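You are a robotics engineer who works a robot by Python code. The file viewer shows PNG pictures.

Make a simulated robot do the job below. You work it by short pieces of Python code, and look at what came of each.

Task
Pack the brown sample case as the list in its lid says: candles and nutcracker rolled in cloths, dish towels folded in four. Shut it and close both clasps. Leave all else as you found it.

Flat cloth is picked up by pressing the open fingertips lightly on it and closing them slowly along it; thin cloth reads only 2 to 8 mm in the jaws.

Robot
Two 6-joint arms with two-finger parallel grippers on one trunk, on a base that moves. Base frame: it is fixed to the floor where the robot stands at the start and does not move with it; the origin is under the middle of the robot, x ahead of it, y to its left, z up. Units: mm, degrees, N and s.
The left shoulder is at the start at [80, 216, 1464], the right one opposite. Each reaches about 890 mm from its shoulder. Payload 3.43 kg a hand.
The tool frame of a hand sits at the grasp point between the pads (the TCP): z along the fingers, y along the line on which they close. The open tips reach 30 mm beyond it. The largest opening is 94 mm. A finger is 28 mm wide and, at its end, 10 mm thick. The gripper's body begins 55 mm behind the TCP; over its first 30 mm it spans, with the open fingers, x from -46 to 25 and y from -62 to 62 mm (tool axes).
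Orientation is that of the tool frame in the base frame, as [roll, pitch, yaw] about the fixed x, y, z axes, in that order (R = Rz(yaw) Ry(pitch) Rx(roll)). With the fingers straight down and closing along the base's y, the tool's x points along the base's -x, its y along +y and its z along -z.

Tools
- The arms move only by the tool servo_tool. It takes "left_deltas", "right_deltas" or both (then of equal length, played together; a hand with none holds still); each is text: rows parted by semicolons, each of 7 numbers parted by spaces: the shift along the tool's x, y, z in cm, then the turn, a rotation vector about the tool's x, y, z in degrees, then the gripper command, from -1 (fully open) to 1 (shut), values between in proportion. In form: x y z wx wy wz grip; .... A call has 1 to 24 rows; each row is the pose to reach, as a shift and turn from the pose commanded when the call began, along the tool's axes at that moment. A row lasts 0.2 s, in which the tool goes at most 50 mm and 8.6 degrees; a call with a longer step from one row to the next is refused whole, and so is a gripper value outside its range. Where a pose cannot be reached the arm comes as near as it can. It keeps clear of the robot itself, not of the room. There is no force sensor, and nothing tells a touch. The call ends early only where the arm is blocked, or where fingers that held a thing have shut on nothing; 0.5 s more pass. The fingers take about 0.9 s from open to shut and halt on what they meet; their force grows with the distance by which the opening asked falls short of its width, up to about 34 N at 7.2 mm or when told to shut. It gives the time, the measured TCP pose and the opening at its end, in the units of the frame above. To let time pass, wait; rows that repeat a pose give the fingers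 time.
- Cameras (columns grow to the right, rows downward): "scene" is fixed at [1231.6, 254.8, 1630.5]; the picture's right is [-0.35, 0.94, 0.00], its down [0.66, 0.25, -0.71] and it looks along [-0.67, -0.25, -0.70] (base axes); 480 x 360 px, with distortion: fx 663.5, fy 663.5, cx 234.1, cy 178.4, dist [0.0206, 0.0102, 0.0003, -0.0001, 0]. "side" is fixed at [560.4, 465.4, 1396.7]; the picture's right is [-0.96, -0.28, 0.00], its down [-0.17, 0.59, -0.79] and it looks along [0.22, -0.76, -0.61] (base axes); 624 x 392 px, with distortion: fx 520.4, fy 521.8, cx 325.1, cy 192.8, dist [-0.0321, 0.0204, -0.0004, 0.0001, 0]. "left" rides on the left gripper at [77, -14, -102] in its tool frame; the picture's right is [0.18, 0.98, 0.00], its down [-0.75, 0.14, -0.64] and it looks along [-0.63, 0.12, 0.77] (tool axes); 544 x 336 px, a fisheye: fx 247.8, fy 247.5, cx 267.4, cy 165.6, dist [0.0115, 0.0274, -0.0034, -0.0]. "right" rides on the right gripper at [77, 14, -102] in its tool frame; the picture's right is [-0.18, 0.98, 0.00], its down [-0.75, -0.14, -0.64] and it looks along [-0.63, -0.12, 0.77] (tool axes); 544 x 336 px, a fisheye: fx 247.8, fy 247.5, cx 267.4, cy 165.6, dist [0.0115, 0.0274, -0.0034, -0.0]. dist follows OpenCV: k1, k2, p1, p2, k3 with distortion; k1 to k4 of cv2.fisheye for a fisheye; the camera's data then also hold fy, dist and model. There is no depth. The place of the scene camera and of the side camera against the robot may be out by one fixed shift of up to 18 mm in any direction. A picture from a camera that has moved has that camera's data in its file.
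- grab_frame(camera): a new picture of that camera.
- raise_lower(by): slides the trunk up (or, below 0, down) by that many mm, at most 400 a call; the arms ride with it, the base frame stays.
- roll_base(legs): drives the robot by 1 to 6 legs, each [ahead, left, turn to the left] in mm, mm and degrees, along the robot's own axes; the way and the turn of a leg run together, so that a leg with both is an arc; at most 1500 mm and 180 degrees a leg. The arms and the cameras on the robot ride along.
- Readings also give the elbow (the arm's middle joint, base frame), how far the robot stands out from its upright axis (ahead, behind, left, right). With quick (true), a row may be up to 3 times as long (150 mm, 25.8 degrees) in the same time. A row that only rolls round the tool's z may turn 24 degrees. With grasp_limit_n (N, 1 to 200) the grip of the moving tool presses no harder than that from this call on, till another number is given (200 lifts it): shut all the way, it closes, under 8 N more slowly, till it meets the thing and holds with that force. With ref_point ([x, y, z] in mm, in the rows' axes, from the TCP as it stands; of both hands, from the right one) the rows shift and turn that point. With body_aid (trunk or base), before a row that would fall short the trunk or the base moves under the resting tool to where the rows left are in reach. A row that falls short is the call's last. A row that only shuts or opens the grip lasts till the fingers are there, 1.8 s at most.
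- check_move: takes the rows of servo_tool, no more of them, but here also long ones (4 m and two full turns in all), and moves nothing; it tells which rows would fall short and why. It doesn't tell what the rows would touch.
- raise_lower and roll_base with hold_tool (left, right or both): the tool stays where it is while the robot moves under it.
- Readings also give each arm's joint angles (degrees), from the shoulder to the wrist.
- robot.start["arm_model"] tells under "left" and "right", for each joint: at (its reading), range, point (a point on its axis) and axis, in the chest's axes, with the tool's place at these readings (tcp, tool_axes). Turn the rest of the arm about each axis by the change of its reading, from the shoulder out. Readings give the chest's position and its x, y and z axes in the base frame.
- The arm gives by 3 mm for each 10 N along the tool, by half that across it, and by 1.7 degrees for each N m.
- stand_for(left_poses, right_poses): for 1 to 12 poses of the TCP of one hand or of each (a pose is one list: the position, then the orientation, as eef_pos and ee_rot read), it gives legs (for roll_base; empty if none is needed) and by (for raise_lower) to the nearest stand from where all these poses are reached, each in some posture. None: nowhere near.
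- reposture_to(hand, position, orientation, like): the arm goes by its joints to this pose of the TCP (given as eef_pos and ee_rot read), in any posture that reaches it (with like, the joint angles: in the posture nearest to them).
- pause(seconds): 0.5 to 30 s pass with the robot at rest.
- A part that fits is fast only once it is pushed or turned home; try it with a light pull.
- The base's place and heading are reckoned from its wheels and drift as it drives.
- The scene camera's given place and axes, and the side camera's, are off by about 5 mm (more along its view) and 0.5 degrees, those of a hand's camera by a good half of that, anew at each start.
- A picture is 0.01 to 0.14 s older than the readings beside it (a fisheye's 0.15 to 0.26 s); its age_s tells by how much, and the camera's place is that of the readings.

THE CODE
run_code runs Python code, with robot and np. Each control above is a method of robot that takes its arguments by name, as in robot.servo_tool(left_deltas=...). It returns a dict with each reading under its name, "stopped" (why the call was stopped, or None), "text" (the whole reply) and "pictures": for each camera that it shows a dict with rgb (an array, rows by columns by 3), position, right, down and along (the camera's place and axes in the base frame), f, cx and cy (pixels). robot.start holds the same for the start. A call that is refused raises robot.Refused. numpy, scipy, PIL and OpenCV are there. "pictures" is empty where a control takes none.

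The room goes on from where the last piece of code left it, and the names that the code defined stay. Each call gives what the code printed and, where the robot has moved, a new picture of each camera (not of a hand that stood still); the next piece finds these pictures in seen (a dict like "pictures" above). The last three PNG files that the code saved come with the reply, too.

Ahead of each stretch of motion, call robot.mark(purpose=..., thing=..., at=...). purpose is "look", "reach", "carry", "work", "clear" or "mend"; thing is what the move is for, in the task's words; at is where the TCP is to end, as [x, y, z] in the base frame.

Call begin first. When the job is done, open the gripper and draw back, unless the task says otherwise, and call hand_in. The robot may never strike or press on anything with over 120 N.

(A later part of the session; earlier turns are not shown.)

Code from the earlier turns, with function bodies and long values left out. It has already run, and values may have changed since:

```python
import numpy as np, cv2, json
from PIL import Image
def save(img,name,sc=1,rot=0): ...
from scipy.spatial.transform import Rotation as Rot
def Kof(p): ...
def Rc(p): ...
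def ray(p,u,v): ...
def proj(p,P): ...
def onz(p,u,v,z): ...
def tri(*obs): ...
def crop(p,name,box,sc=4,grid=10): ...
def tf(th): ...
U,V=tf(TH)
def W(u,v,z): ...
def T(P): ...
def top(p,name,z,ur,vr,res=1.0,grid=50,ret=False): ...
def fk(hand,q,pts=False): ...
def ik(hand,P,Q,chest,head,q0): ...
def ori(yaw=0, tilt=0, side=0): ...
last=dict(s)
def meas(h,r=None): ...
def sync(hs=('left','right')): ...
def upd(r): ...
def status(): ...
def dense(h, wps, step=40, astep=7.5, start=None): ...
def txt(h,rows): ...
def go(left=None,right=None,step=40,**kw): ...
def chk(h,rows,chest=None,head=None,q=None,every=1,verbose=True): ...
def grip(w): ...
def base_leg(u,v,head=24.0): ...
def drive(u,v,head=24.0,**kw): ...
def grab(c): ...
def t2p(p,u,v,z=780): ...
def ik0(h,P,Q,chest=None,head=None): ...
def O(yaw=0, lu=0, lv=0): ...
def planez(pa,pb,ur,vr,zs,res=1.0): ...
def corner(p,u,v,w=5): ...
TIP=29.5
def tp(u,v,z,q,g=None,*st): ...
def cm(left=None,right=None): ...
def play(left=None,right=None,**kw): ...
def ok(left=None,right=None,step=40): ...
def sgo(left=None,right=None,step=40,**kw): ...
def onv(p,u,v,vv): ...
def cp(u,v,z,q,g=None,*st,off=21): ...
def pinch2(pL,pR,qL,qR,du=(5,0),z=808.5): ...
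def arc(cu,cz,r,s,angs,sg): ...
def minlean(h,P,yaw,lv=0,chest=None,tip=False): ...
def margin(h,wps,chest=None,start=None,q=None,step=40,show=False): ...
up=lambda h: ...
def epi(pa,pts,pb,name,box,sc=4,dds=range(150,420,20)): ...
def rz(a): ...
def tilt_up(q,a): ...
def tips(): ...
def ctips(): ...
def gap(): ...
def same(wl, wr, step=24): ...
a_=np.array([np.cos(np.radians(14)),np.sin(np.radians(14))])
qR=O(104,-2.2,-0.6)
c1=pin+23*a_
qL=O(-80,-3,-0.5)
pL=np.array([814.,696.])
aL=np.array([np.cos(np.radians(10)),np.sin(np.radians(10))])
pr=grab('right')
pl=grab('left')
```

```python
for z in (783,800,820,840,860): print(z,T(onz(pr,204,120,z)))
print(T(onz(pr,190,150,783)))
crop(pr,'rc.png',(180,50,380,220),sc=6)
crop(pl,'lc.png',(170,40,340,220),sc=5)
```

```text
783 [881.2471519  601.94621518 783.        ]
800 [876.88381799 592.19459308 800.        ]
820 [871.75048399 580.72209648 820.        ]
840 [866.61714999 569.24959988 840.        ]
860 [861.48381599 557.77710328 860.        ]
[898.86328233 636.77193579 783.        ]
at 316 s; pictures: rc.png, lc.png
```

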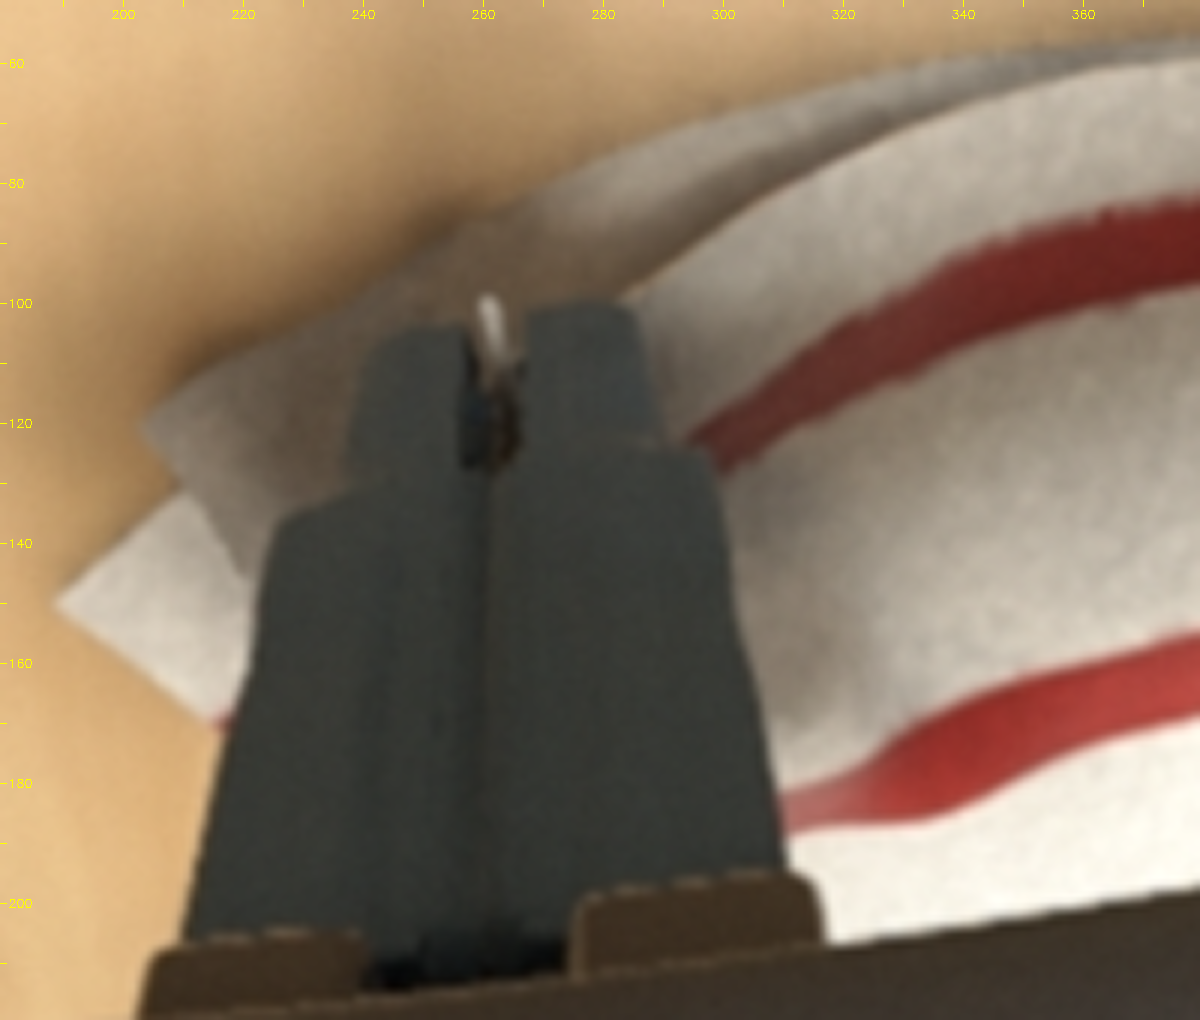

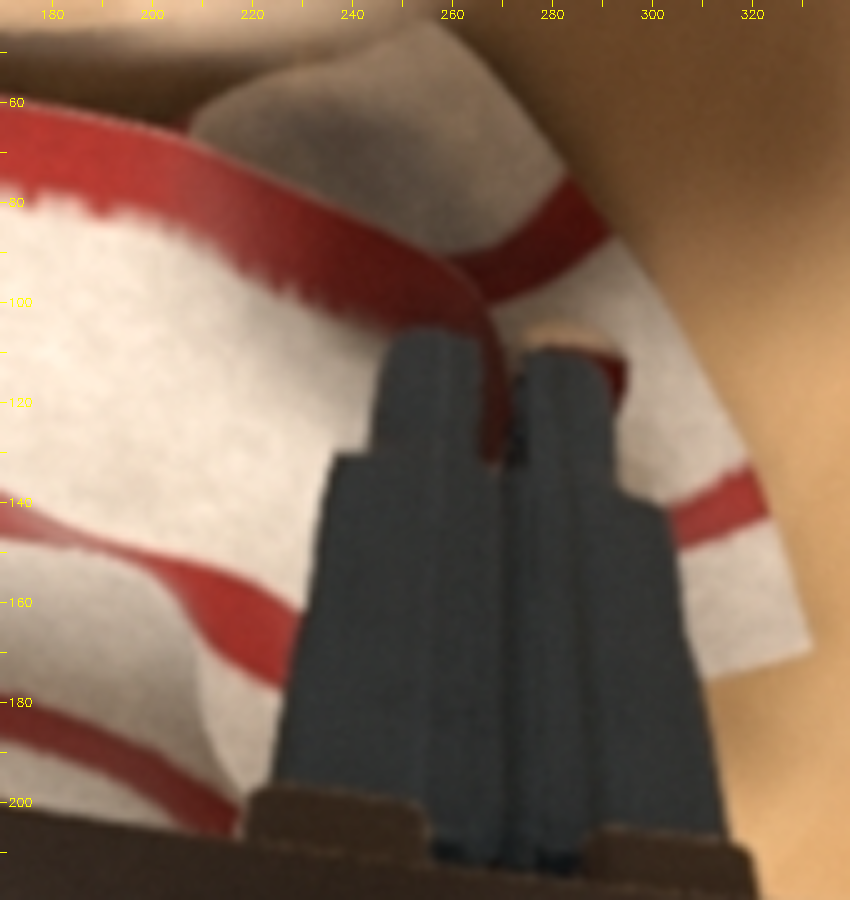

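```python
def hd(a): return np.array([np.cos(np.radians(a)),np.sin(np.radians(a))])
a2,b2=hd(28),hd(118)
B_=np.array([880.,598.]); cA=B_-64*a2+17*b2; cB=B_-26*a2+16*b2
qR=O(118)
tl=tips()[0]; print(tl,cA,cB)
robot.mark(purpose='mend',thing='white dish towel',at=W(*cB,850).tolist())
wl=[tp(tl[0],tl[1]+6,832,O(-80,4,-16),1,-4)]
wr=[(W(*cA,835),qR,1,-3),(W(*cA,815),qR,1,-2),(W(*cA,815),qR,grip(18),-2),(None,None,None,-1),(W(*cA,846),qR,grip(22),-2),(W(*cB,846),qR,grip(30),-2)]
sgo(wl,wr); status()
pr=grab('right'); pl=grab('left')
crop(pr,'rc.png',(180,50,380,220),sc=5)
top(pr,'rt.png',784,(780,920),(520,680),res=0.2,grid=20)
```

```text
[801.43866451 694.18453089 845.80022465] [815.51033749 582.96392906] [849.53181758 599.92090085]
left T [799.4 708.2 860.7] cmd [799.5 708.3 860.3] rot err 0.2 w 3.6 q [-13.0, 6.2, 0.0, 91.7, 14.6, -90.1, -66.0]
right T [849.8 599.2 846. ] cmd [849.5 599.9 846. ] rot err 0.2 w 30.3 q [-21.5, 21.4, 0.0, 69.4, -0.1, -90.9, -97.2]
base T [318.2 646. ] head 22.9 chest z 1407.0 t 320.1 stopped None
at 320 s; pictures: scene, right, left, side, rc.png, rt.png
```

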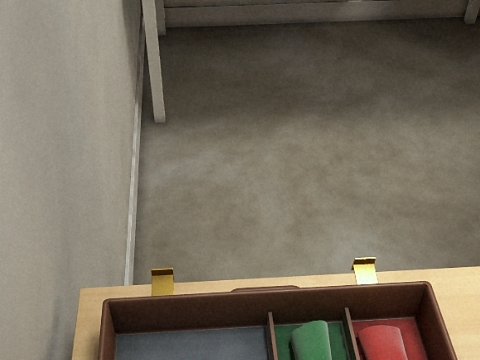

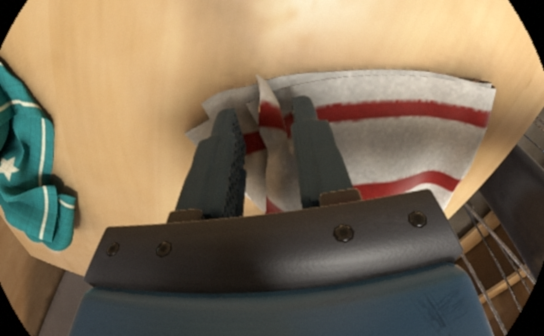

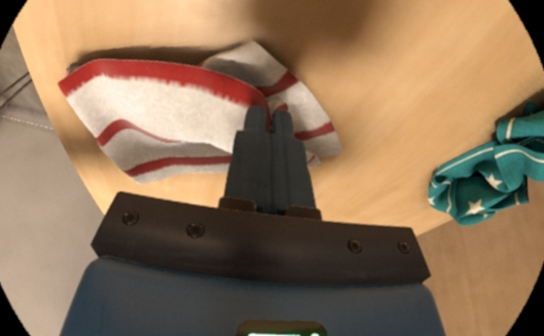

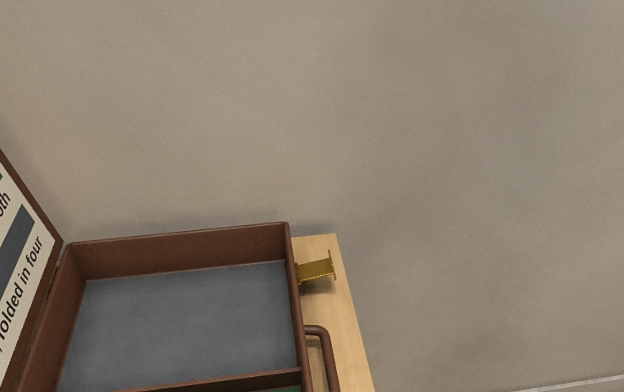

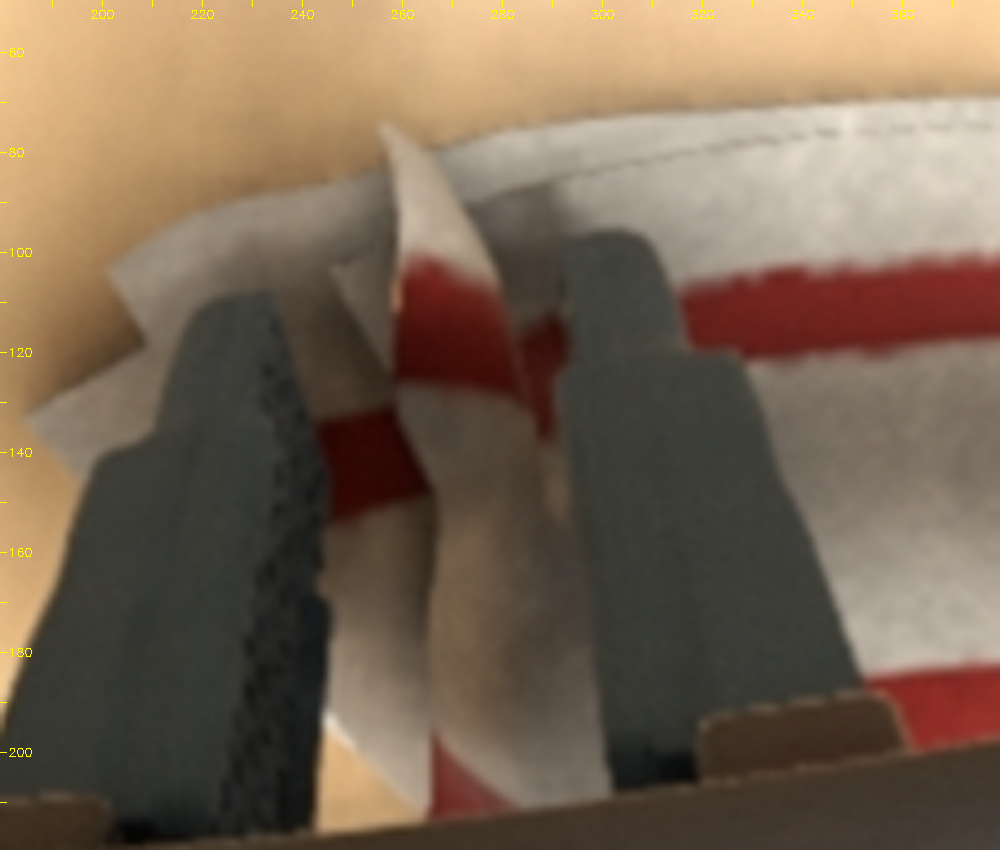

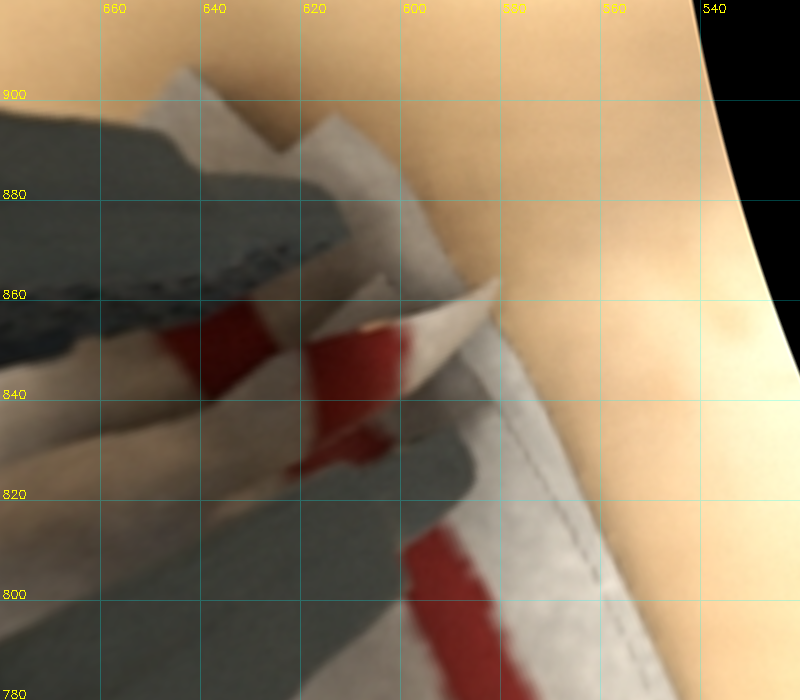

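```python
B_=np.array([897.,613.]); a2,b2=hd(30),hd(120)
def tiltq(yaw,a,t): return O(yaw,t*a[0],t*a[1])
qR=tiltq(120,a2,-5)
c=B_-40*a2+14*b2
robot.mark(purpose='reach',thing='white dish towel',at=W(*c,812).tolist())
# tip-centre heights: far finger's outer edge is 36*sin5 lower than the centre
zt=782+0.5+36*np.sin(np.radians(5))
wr=[tp(*c,812,qR,grip(52),-2),tp(*c,zt+4,qR,None,-2),tp(*c,zt-2,qR,None,-2),(None,None,None,-1),
    tp(*(c-7*a2),782.5+22*np.sin(np.radians(5))-2.2,qR,grip(24),-6),(None,None,None,-1)]
sgo(None,wr,grasp_limit_n=200); status(); print(tips())
pr=grab('right')
crop(pr,'rc.png',(180,50,380,220),sc=5)
```

```text
left T [799.1 708.2 860.8] cmd [799.5 708.3 860.3] rot err 0.2 w 3.6 q [-13.0, 6.2, 0.0, 91.6, 14.6, -90.1, -66.0]
right T [853.4 603.2 813.8] cmd [851.5 602.9 811.6] rot err 0.6 w 23.4 q [-21.9, 26.9, 0.0, 54.8, -0.5, -86.1, -98.7]
base T [318.2 646. ] head 22.9 chest z 1407.0 t 323.1 stopped None
[array([801.11293307, 700.07231523, 832.50752185]), array([851.42685696, 602.18445145, 784.387123  ])]
at 323 s; pictures: scene, right, side, rc.png
```

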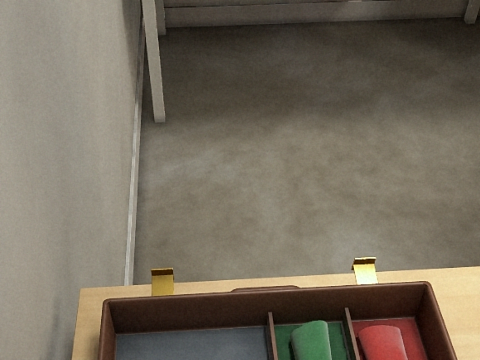

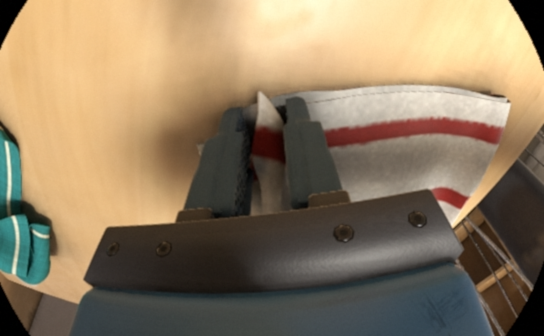

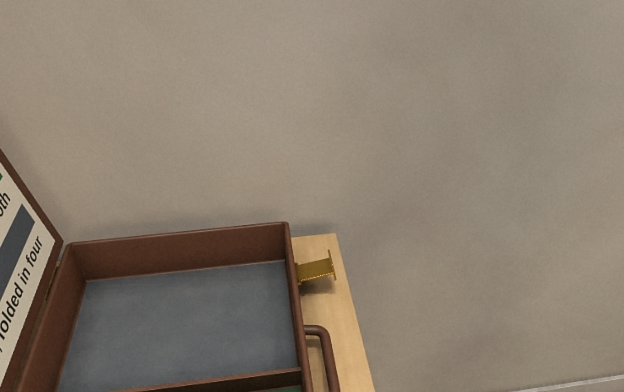

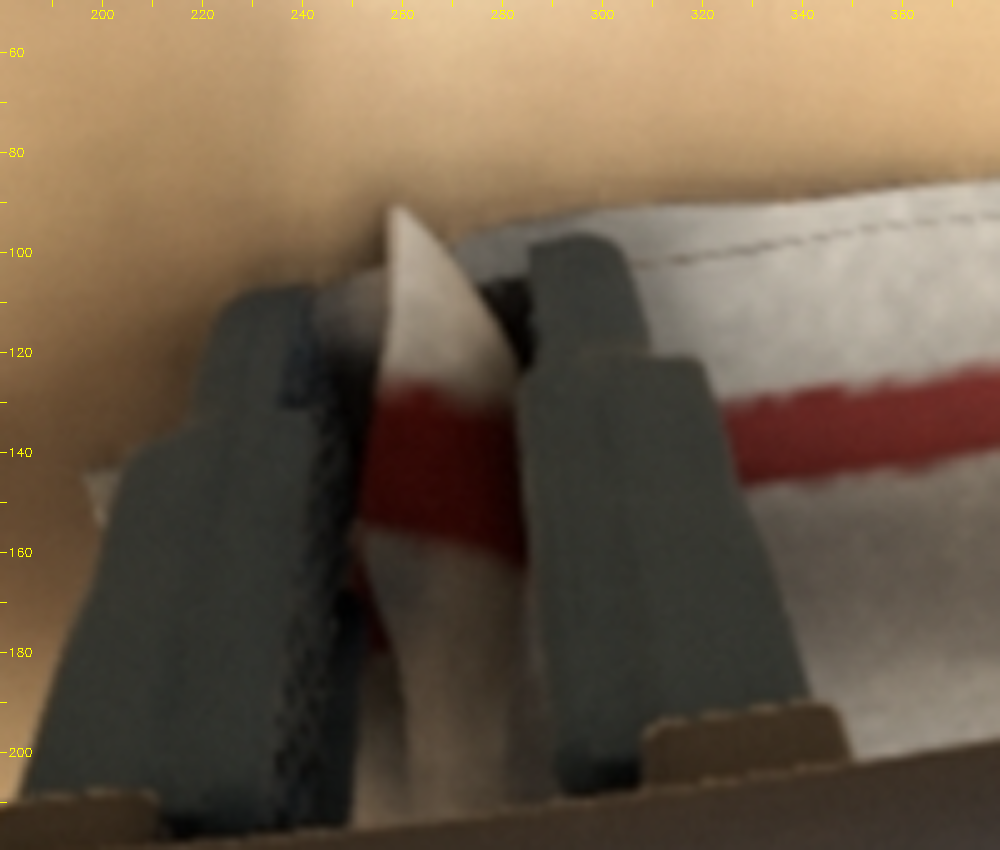

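```python
print(proj(pr,W(897,613,784)),proj(pr,W(906,643,784)),T(onz(pr,197,145,784)),T(onz(pr,240,107,784)),T(onz(pr,300,91,784)))
```

```text
[[192.10941635 122.72683507]] [[172.62863826 157.14275838]] [891.10030866 628.59666729 784.        ] [871.48128603 594.93989782 784.        ] [841.53076899 574.69967948 784.        ]
at 323 s; pictures: none, as the robot has not moved
```

```python
c2=np.array([851.,602.]); q2=tiltq(120,a2,-3)
sgo(None,[tp(*c2,780.2,q2,grip(24),-2),tp(*(c2-6*a2),779.5,q2,1,-5),(None,None,1,-2)],grasp_limit_n=200); status()
pr1=grab('right')
robot.mark(purpose='carry',thing='white dish towel',at=W(838,590,870).tolist())
sgo([tp(803,712,848,O(-80,4,-14),1,-3)],[tp(838,590,845,O(114),1,-3)]); status()
pr=grab('right'); pl=grab('left')
crop(pr1,'rc1.png',(180,50,380,220),sc=4)
crop(pr,'rc.png',(160,40,400,220),sc=4)
```

```text
left T [799.3 708.3 860.7] cmd [799.5 708.3 860.3] rot err 0.2 w 3.6 q [-13.0, 6.2, 0.0, 91.6, 14.6, -90.1, -66.0]
right T [850.1 600.8 813.2] cmd [847.1 599.8 809. ] rot err 0.4 w 7.0 q [-21.7, 24.5, 0.0, 58.6, -0.3, -85.7, -98.9]
base T [318.2 646. ] head 22.9 chest z 1407.0 t 325.0 stopped None
left T [801.  719.4 877.2] cmd [801.  719.1 876.6] rot err 0.3 w 3.6 q [-12.3, 6.3, 0.0, 94.8, 12.8, -93.7, -66.0]
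right T [837.6 590.1 874.4] cmd [838.  590.  874.5] rot err 0.1 w 6.9 q [-21.0, 18.5, 0.0, 78.9, -0.1, -97.4, -93.7]
base T [318.1 646.1] head 22.9 chest z 1406.9 t 326.2 stopped None
at 326 s; pictures: scene, right, left, side, rc1.png, rc.png
```

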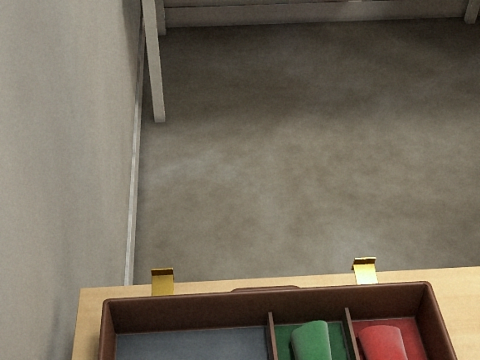

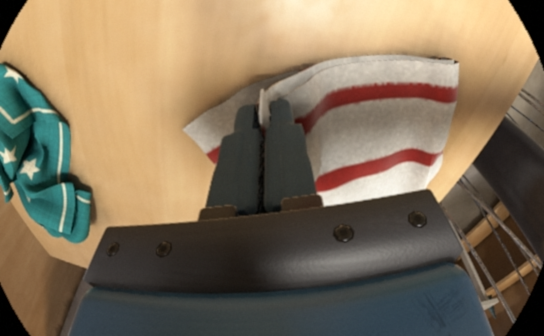

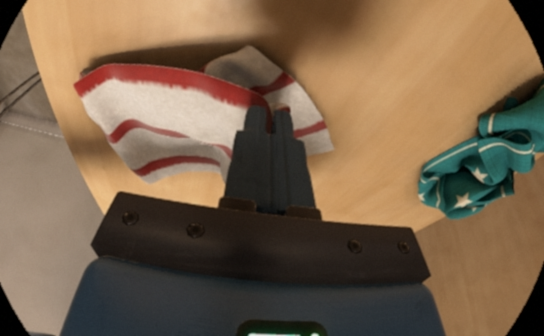

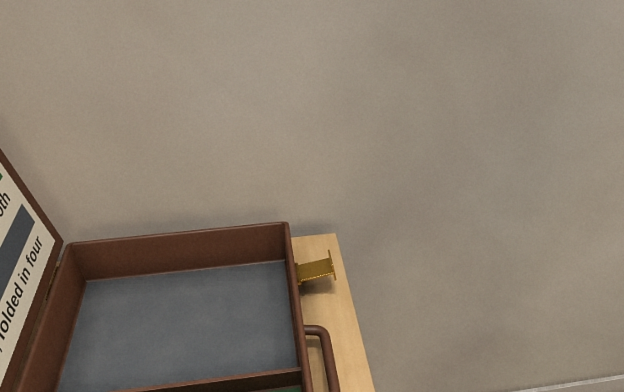

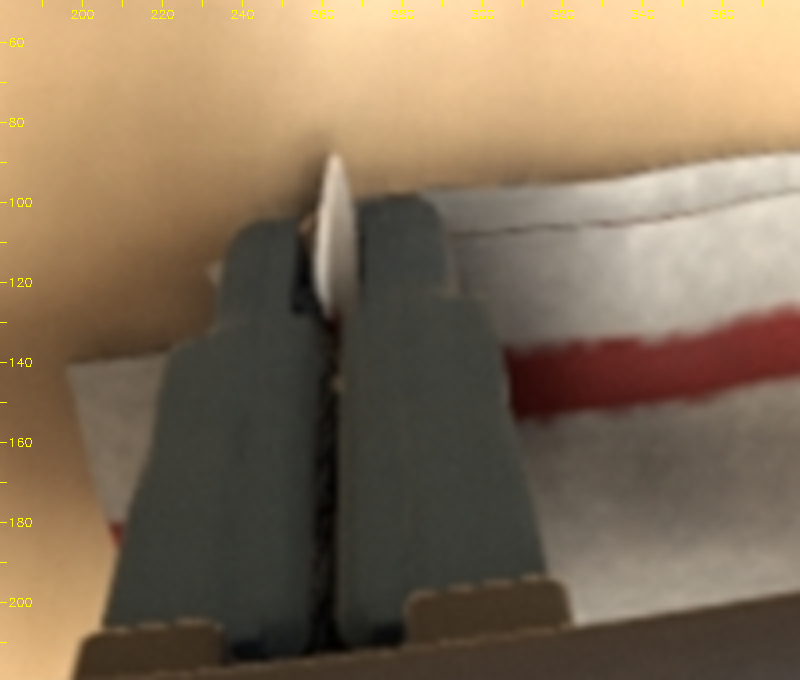

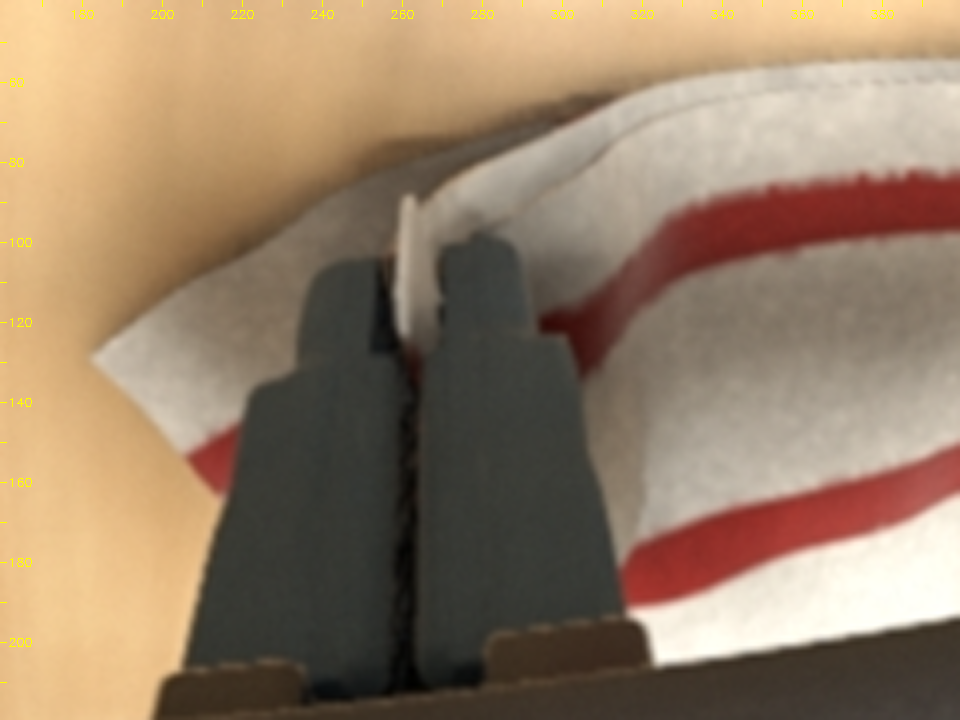

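```python
print(last['text'][:1500])
def pair(u,v,z,lu,lv=0,d=138,ang=0,spl=4,n=None):
    e=hd(90+ang); st=() if n is None else (-n,)
    l=tp(u+e[0]*d/2,v+e[1]*d/2,z,O(-90+ang,lu,lv-spl),None,*st); r=tp(u-e[0]*d/2,v-e[1]*d/2,z,O(90+ang,lu,lv+spl),None,*st)
    return l,r
def tryat(bu,bv,head,cz,poses):
    out=[]
    ch=np.array(last['chest position']); b=np.array(last['robot x, y, heading'])
    off=Rot.from_euler('z',-b[2],degrees=True).apply(ch-np.r_[b[:2],0])
    c=W(bu,bv,0)+Rot.from_euler('z',head,degrees=True).apply(off); c[2]=cz
    for pp in poses:
        row=[]
        for h,w in zip(('left','right'),pp):
            q,e=ik(h,w[0],w[1],c,head,last[h+'_joint angles']); row.append((round(float(e),1),np.round(q[[0,1,3,4,5,6]]).astype(int).tolist()))
        print(T(pp[0][0]).round(),row)
ps_=[pair(900,-315,1350,55,-14),pair(965,-315,1245,45,-14),pair(820,-315,1110,35,-14),pair(680,-315,975,20,-14),pair(760,-315,950,20,-14),pair(894,-315,802,20,-14)]
for cz in (1500,1420):
    print(cz); tryat(280,-70,24,cz,ps_)
```

```text
time_s: 326.2
left_eef_pos: [439.1, 983.0, 877.2]
left_ee_rot: [178.2, 14.6, 123.1]
left_width: 3.6
left_joint angles: [-12.3, 6.3, 0.0, 94.8, 12.8, -93.7, -66.0]
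left_elbow: [93.0, 962.0, 1051.0]
right_eef_pos: [525.2, 879.8, 874.4]
right_ee_rot: [-179.9, -0.1, -42.0]
right_width: 6.9
right_joint angles: [-21.0, 18.5, 0.0, 78.9, -0.1, -97.4, -93.7]
right_elbow: [296.0, 656.0, 1075.0]
left joints allow a turn about the tool's z of: [100.0, -230.0]
right joints allow a turn about the tool's z of: [260.0, -70.0]
trunk travel left (down, up): [-739.0, 101.0]
robot x, y, heading: [27.8, 719.6, 22.9]
stands out: [570.0, 410.0, 380.0, 380.0]
chest position: [29.8, 717.8, 1406.9]
chest axes: [[0.9182, 0.3961, -0.0002], [-0.3961, 0.9182, 0.0], [0.0002, 0.0001, 1.0]]
1500
[ 877. -237. 1366.] [(0.0, [-42, 40, 104, -17, -88, -66]), (0.0, [9, 28, 130, -3, -103, -96])]
[ 945. -237. 1265.] [(0.0, [-35, 41, 84, -8, -78, -64]), (0.0, [7, 28, 110, -5, -92, -95])]
[ 804. -237. 1133.] [(0.0, [-44, 20, 98, -9, -81, -54]), (0.0, [10, 3, 124, -4, -90, -98])]
[ 670. -237. 1001.] [(0.0, [-52, 7, 97, -4, -77, -41]), (0.0, [13, -17, 122, -5, -84, -102])]
[ 750. -237.  976.] [(0.0, [-44, 16, 81, 0, -70, -49]), (0.0, [10, -5, 107, -7, -81, -98])]
[ 884. -237.  828.] [(54.5, [-35, 42, 12, 8, -26, -64]), (0.0, [7, 25, 40, -11, -45, -89])]
1420
[ 877. -237. 1366.] [(0.0, [-42, 49, 104, -17, -97, -69]), (1.9, [9, 42, 129, -3, -115, -96])]
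[ 945. -237. 1265.] [(0.0, [-35, 48, 86, -8, -87, -65]), (0.0, [7, 37, 112, -5, -103, -96])]
[ 804. -237. 1133.] [(0.0, [-44, 26, 105, -9, -93, -56]), (0.0, [10, 11, 131, -5, -106, -99])]
[ 670. -237. 1001.] [(0.0, [-52, 10, 107, -4, -91, -42]), (0.0, [13, -13, 134, -6, -100, -103])]
[ 750. -237.  976.] [(0.0, [-44, 17, 93, 0, -84, -49]), (0.0, [10, -2, 119, -7, -96, -100])]
[ 884. -237.  828.] [(5.7, [-35, 48, 12, 7, -34, -63]), (0.0, [7, 18, 67, -8, -64, -93])]
at 326 s; pictures: none, as the robot has not moved
```

```python
robot.mark(purpose='carry',thing='white dish towel',at=W(860,520,1360).tolist())
upd(robot.raise_lower(by=95)); sync()
P=[pair(800,640,1040,12,0,d=132,ang=10),pair(800,630,1180,35,0,d=136,ang=4),pair(820,600,1300,50,-4,d=138),pair(860,540,1350,55,-8,d=138)]
wl,wr=same([p[0] for p in P],[p[1] for p in P],step=32)
print(margin('left',wl),margin('right',wr))
sgo(wl,wr); status(); print(gap())
pr=grab('right'); pl=grab('left')
save(np.vstack([pl['rgb'],pr['rgb']]),'lr.png',2)
```

```text
{'n': 16, 'err': np.float64(0.0), 'j4': (np.float64(100.6), np.float64(142.8)), 'j6': (np.float64(-110.2), np.float64(-96.7)), 'j5': (np.float64(-18.9), np.float64(9.7)), 'j7': (np.float64(-75.0), np.float64(-58.7)), 'end': [-35.5, 26.5, 0.0, 134.2, -18.9, -106.0, -74.3]} {'n': 16, 'err': np.float64(0.0), 'j4': (np.float64(87.3), np.float64(146.3)), 'j6': (np.float64(-113.0), np.float64(-99.8)), 'j5': (np.float64(-19.0), np.float64(0.2)), 'j7': (np.float64(-90.6), np.float64(-77.7)), 'end': [-13.6, 22.8, 0.0, 144.6, -15.5, -112.9, -88.7]}
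left T [ 835.8  611.  1366.6] cmd [ 836.4  615.1 1366.6] rot err 0.2 w 3.4 q [-36.4, 26.9, 0.0, 133.7, -19.0, -105.9, -74.1]
right T [ 836.5  472.6 1367. ] cmd [ 835.9  473.1 1366.9] rot err 0.4 w 6.9 q [-13.0, 23.0, 0.0, 144.9, -14.9, -113.4, -88.7]
base T [318.2 646. ] head 22.9 chest z 1501.7 t 331.9 stopped None
(134.0, 138.0)
at 334 s; pictures: scene, right, left, side, lr.png
```

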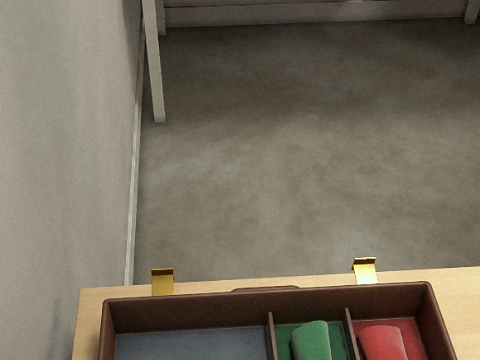

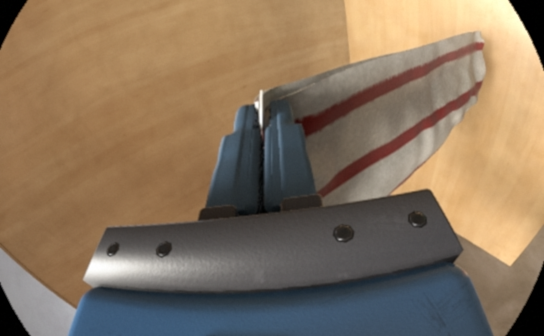

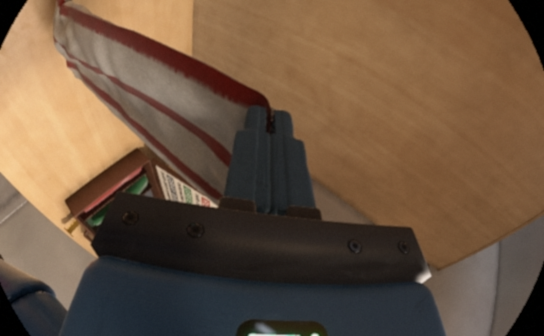

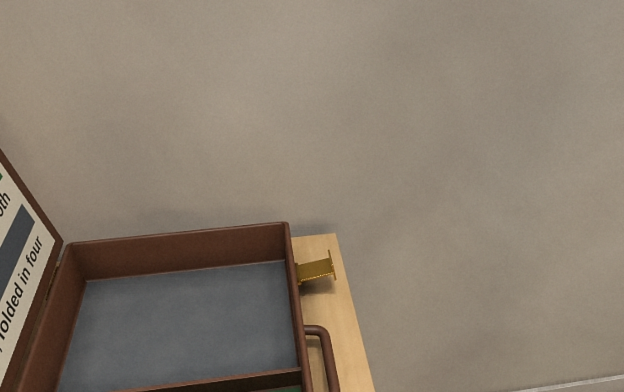

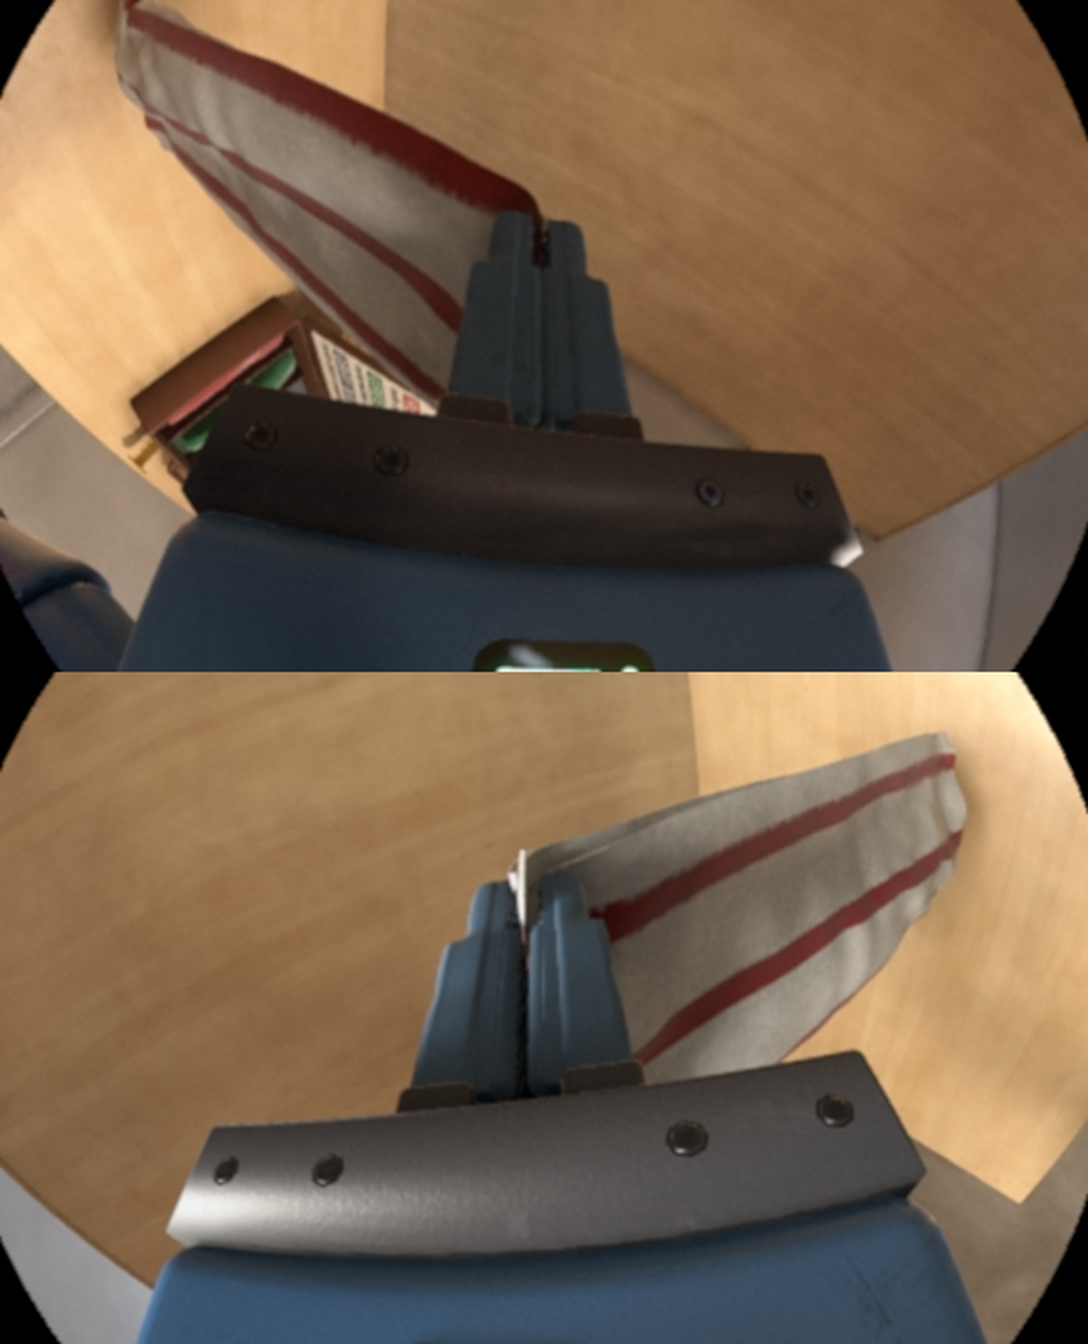

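```python
crop(pr,'rc.png',(400,10,520,170),sc=7)
crop(pl,'lc.png',(30,0,150,140),sc=7)
for nm,p,pts in(('r',pr,[(473,32),(483,46),(484,80),(476,105)]),('l',pl,[(62,2),(58,35),(72,62)])):
    for q in pts:
        d=ray(p,*q); o=p['position']; t=(860-T(o)[0])/(d@U); print(nm,q,T(o+t*d).round(), T(onz(p,*q,905)).round())
```

```text
r (473, 32) [860. 462. 881.] [855. 459. 905.]
r (483, 46) [860. 503. 758.] [833. 481. 905.]
r (484, 80) [860. 607. 664.] [822. 542. 905.]
r (476, 105) [860. 666. 715.] [828. 595. 905.]
l (62, 2) [860. 604. 919.] [863. 601. 905.]
l (58, 35) [860. 508. 788.] [841. 546. 905.]
l (72, 62) [860. 462. 857.] [851. 484. 905.]
at 334 s; pictures: rc.png, lc.png
```

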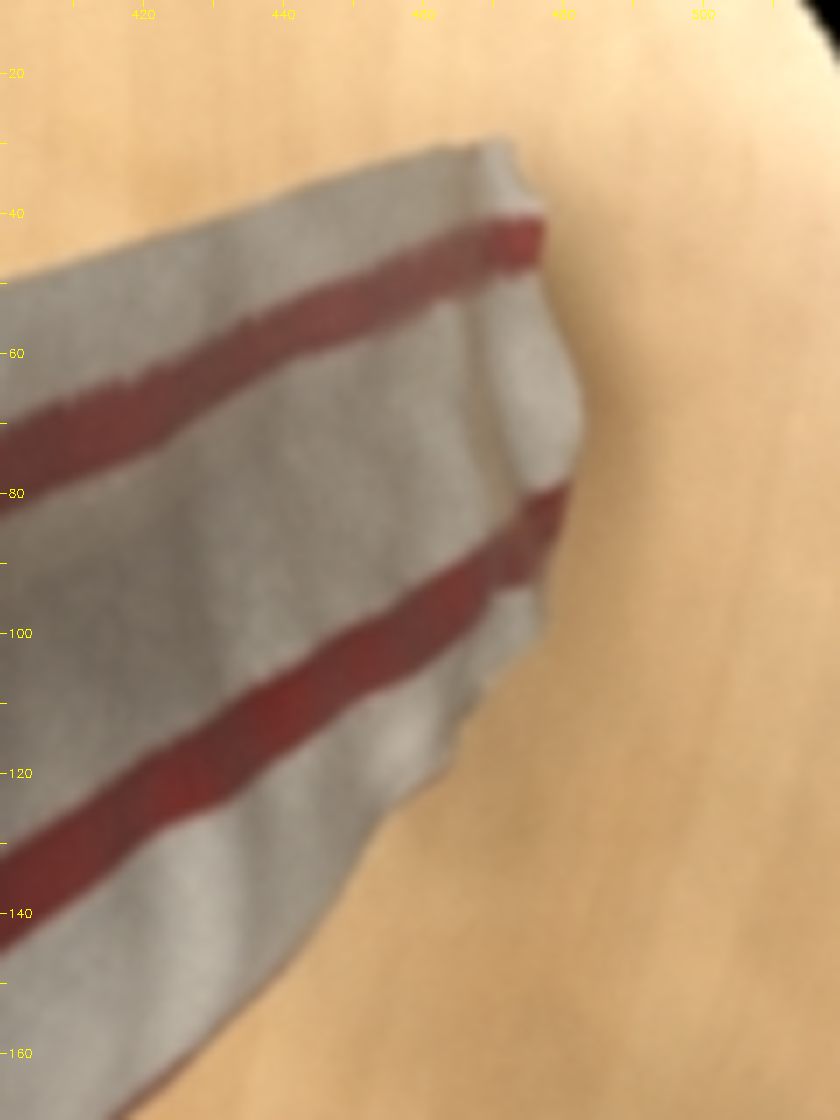

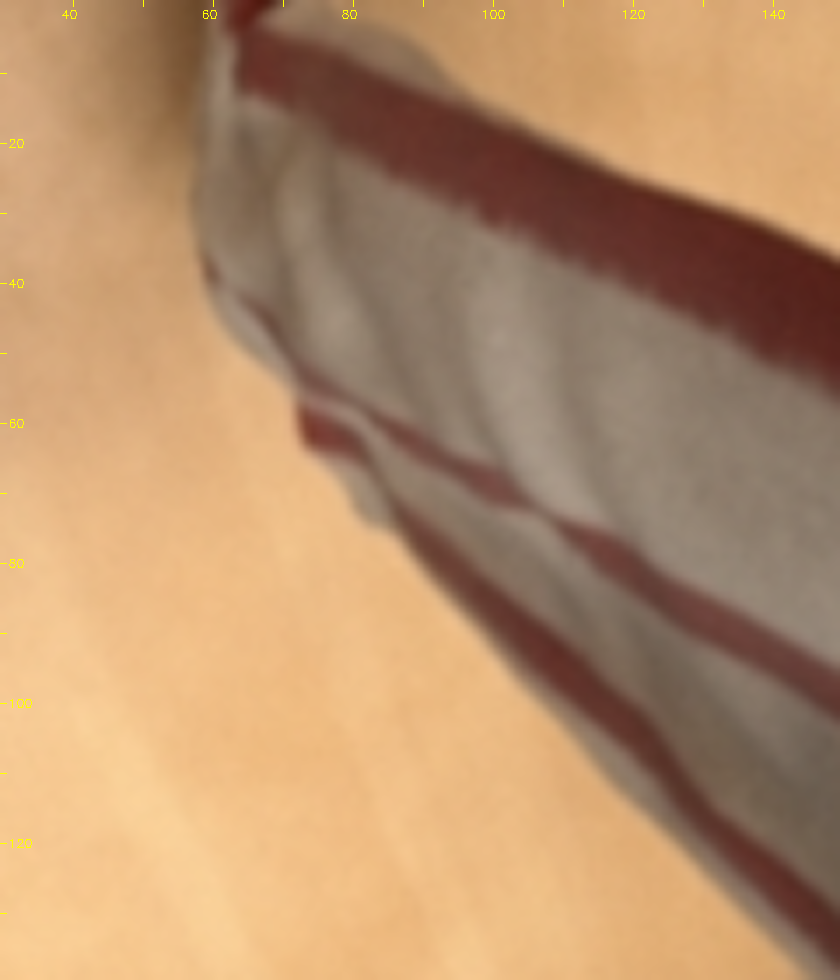

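```python
robot.mark(purpose='carry',thing='white dish towel',at=W(880,-300,1360).tolist())
l,r=pair(880,480,1352,55,-10,d=131,n=3)
sgo([l],[r])
drive(320,-55); status(); print(gap())
ps=grab('side'); sc=grab('scene'); pr=grab('right'); pl=grab('left')
save(ps['rgb'],'s.png',2); save(np.vstack([pl['rgb'],pr['rgb']]),'lr.png',2); save(sc['rgb'],'sc.png',2)
```

```text
left T [ 860.2 -133.4 1368.7] cmd [ 860.2 -133.4 1368.7] rot err 0.0 w 3.4 q [-40.9, 31.4, 0.0, 123.3, -21.0, -100.5, -70.0]
right T [ 862.1 -268.3 1369.2] cmd [ 862.1 -268.3 1369.2] rot err 0.0 w 6.8 q [-2.7, 24.3, 0.0, 142.1, -8.1, -111.7, -91.7]
base T [323.1 -52.7] head 24.3 chest z 1501.7 t 341.7 stopped None
(131.0, 131.0)
at 342 s; pictures: scene, right, left, side, s.png, lr.png, sc.png
```

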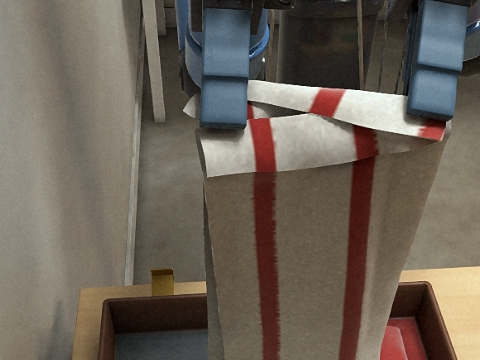

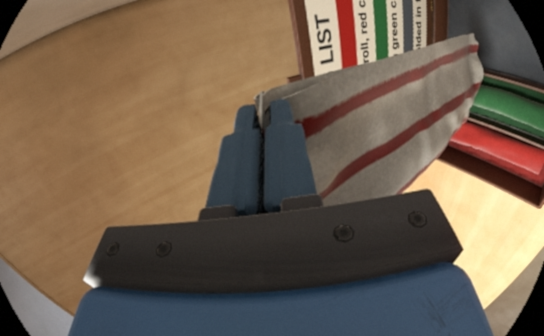

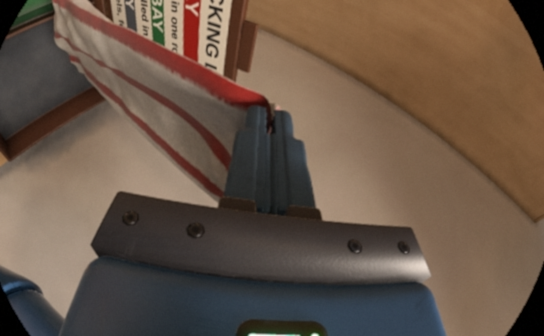

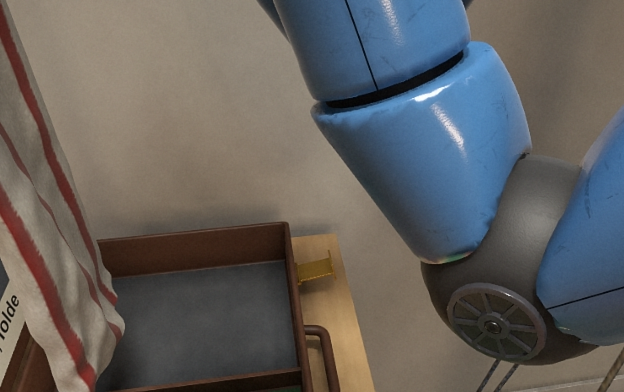

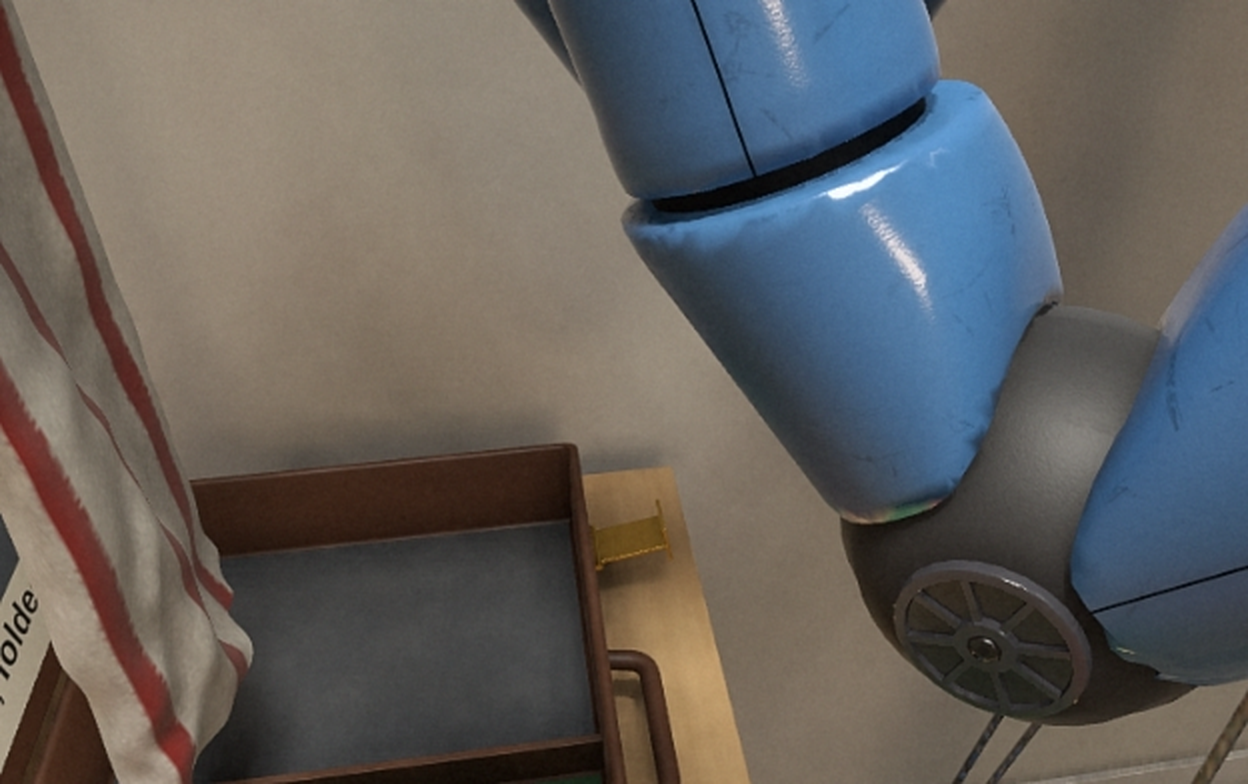

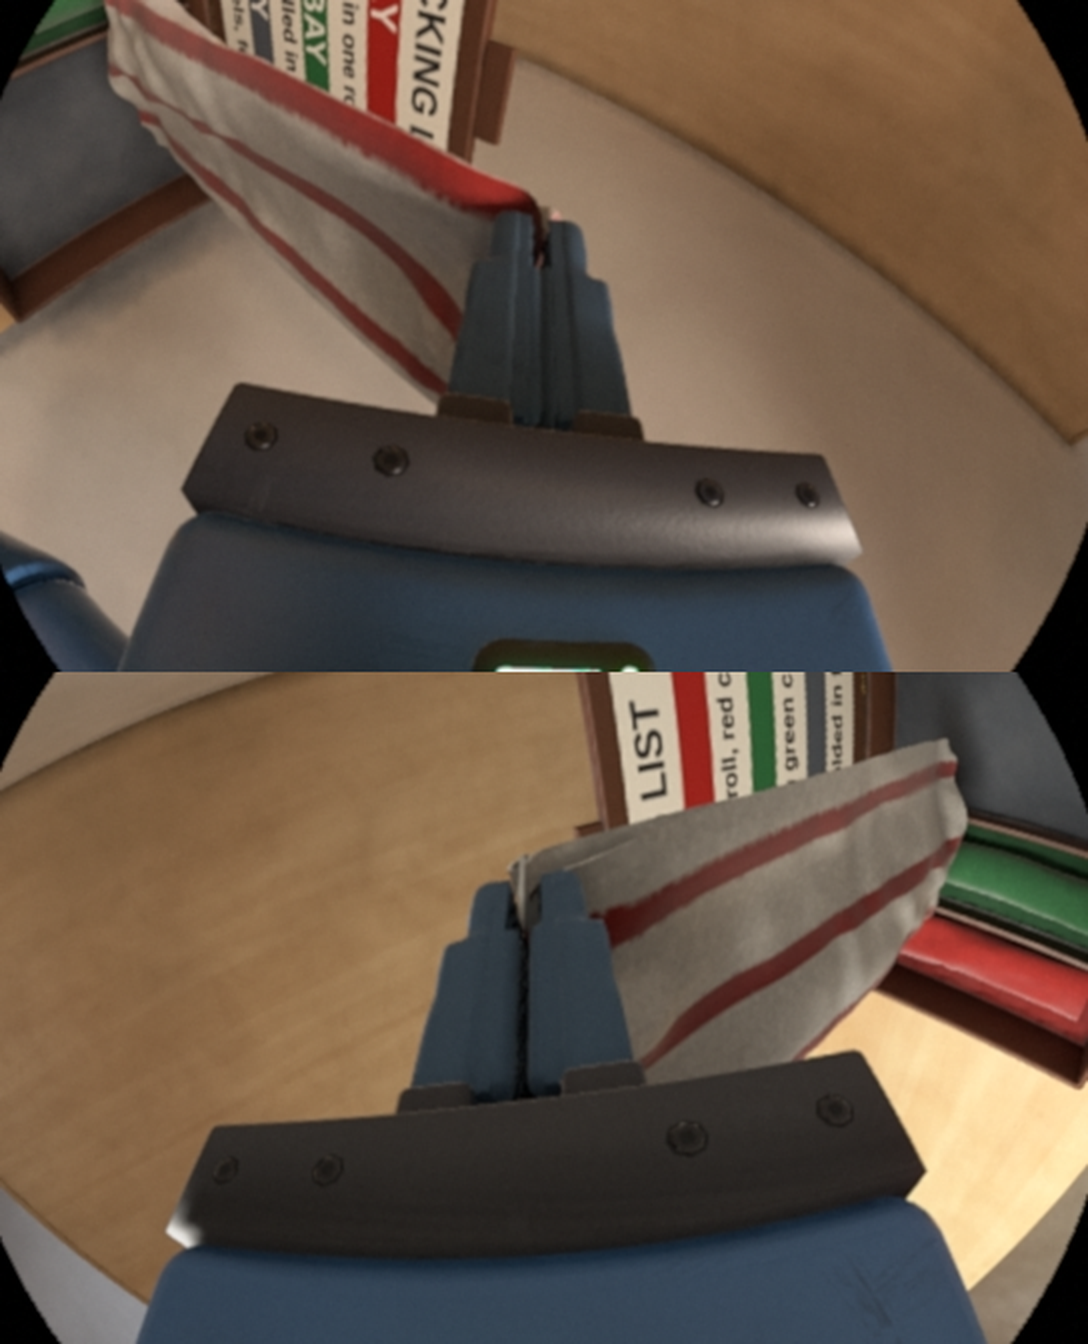

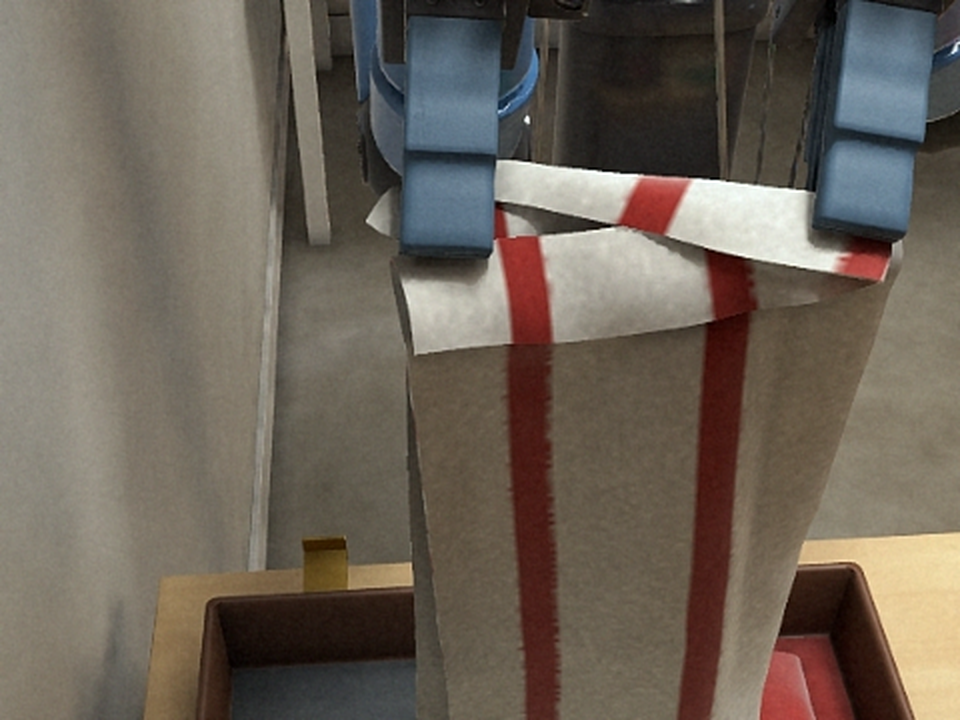

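```python
def overlay(p,name,segs,sc=2,box=None):
    im=cv2.resize(p['rgb'],None,fx=sc,fy=sc,interpolation=cv2.INTER_CUBIC).copy()
    for a,b in segs:
        P=np.array([W(*(np.array(a)*(1-t)+np.array(b)*t)) for t in np.linspace(0,1,30)])
        c=(P-p['position'])@np.array(p['along'])
        q=(proj(p,P)+0.5)*sc
        for x,cc in zip(q,c):
            if cc>-1e9 and np.all(np.abs(x)<5000): cv2.circle(im,(int(x[0]),int(x[1])),1,(0,255,255),-1)
    if box: im=im[box[1]*sc:box[3]*sc,box[0]*sc:box[2]*sc]
    Image.fromarray(im).save(name)
def rect(u0,u1,v0,v1,z): return [((u0,v0,z),(u1,v0,z)),((u1,v0,z),(u1,v1,z)),((u1,v1,z),(u0,v1,z)),((u0,v1,z),(u0,v0,z))]
def case(du=0,dv=0): return rect(672+du,978+du,-428+dv,-202+dv,790)+rect(672+du,978+du,-428+dv,24+dv,866)+[((672+du,-199+dv,823),(978+du,-199+dv,823))]
overlay(pr,'ro.png',case(),sc=5,box=(380,0,544,220)); overlay(pl,'lo.png',case(),sc=5,box=(0,0,200,180)); overlay(ps,'so.png',case(),sc=2)
print(tips())
# fingertips in the scene camera
for h,px in(('right',(223,127)),('left',(430,117))):
    P=meas(h)[0]+TIP*meas(h)[1][:,2]; print(h,proj(sc,P),T(onz(sc,*px,P[2]+8))-T(P))
```

```text
[array([ 883.80368773, -140.01596744, 1352.27590731]), array([ 886.09543879, -270.99936379, 1352.26547226])]
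right [[199.27984484 115.29356301]] [22.40194371 14.7522205   8.        ]
left [[394.38207358 105.74145184]] [22.71987001 16.34669681  8.        ]
at 342 s; pictures: ro.png, lo.png, so.png
```

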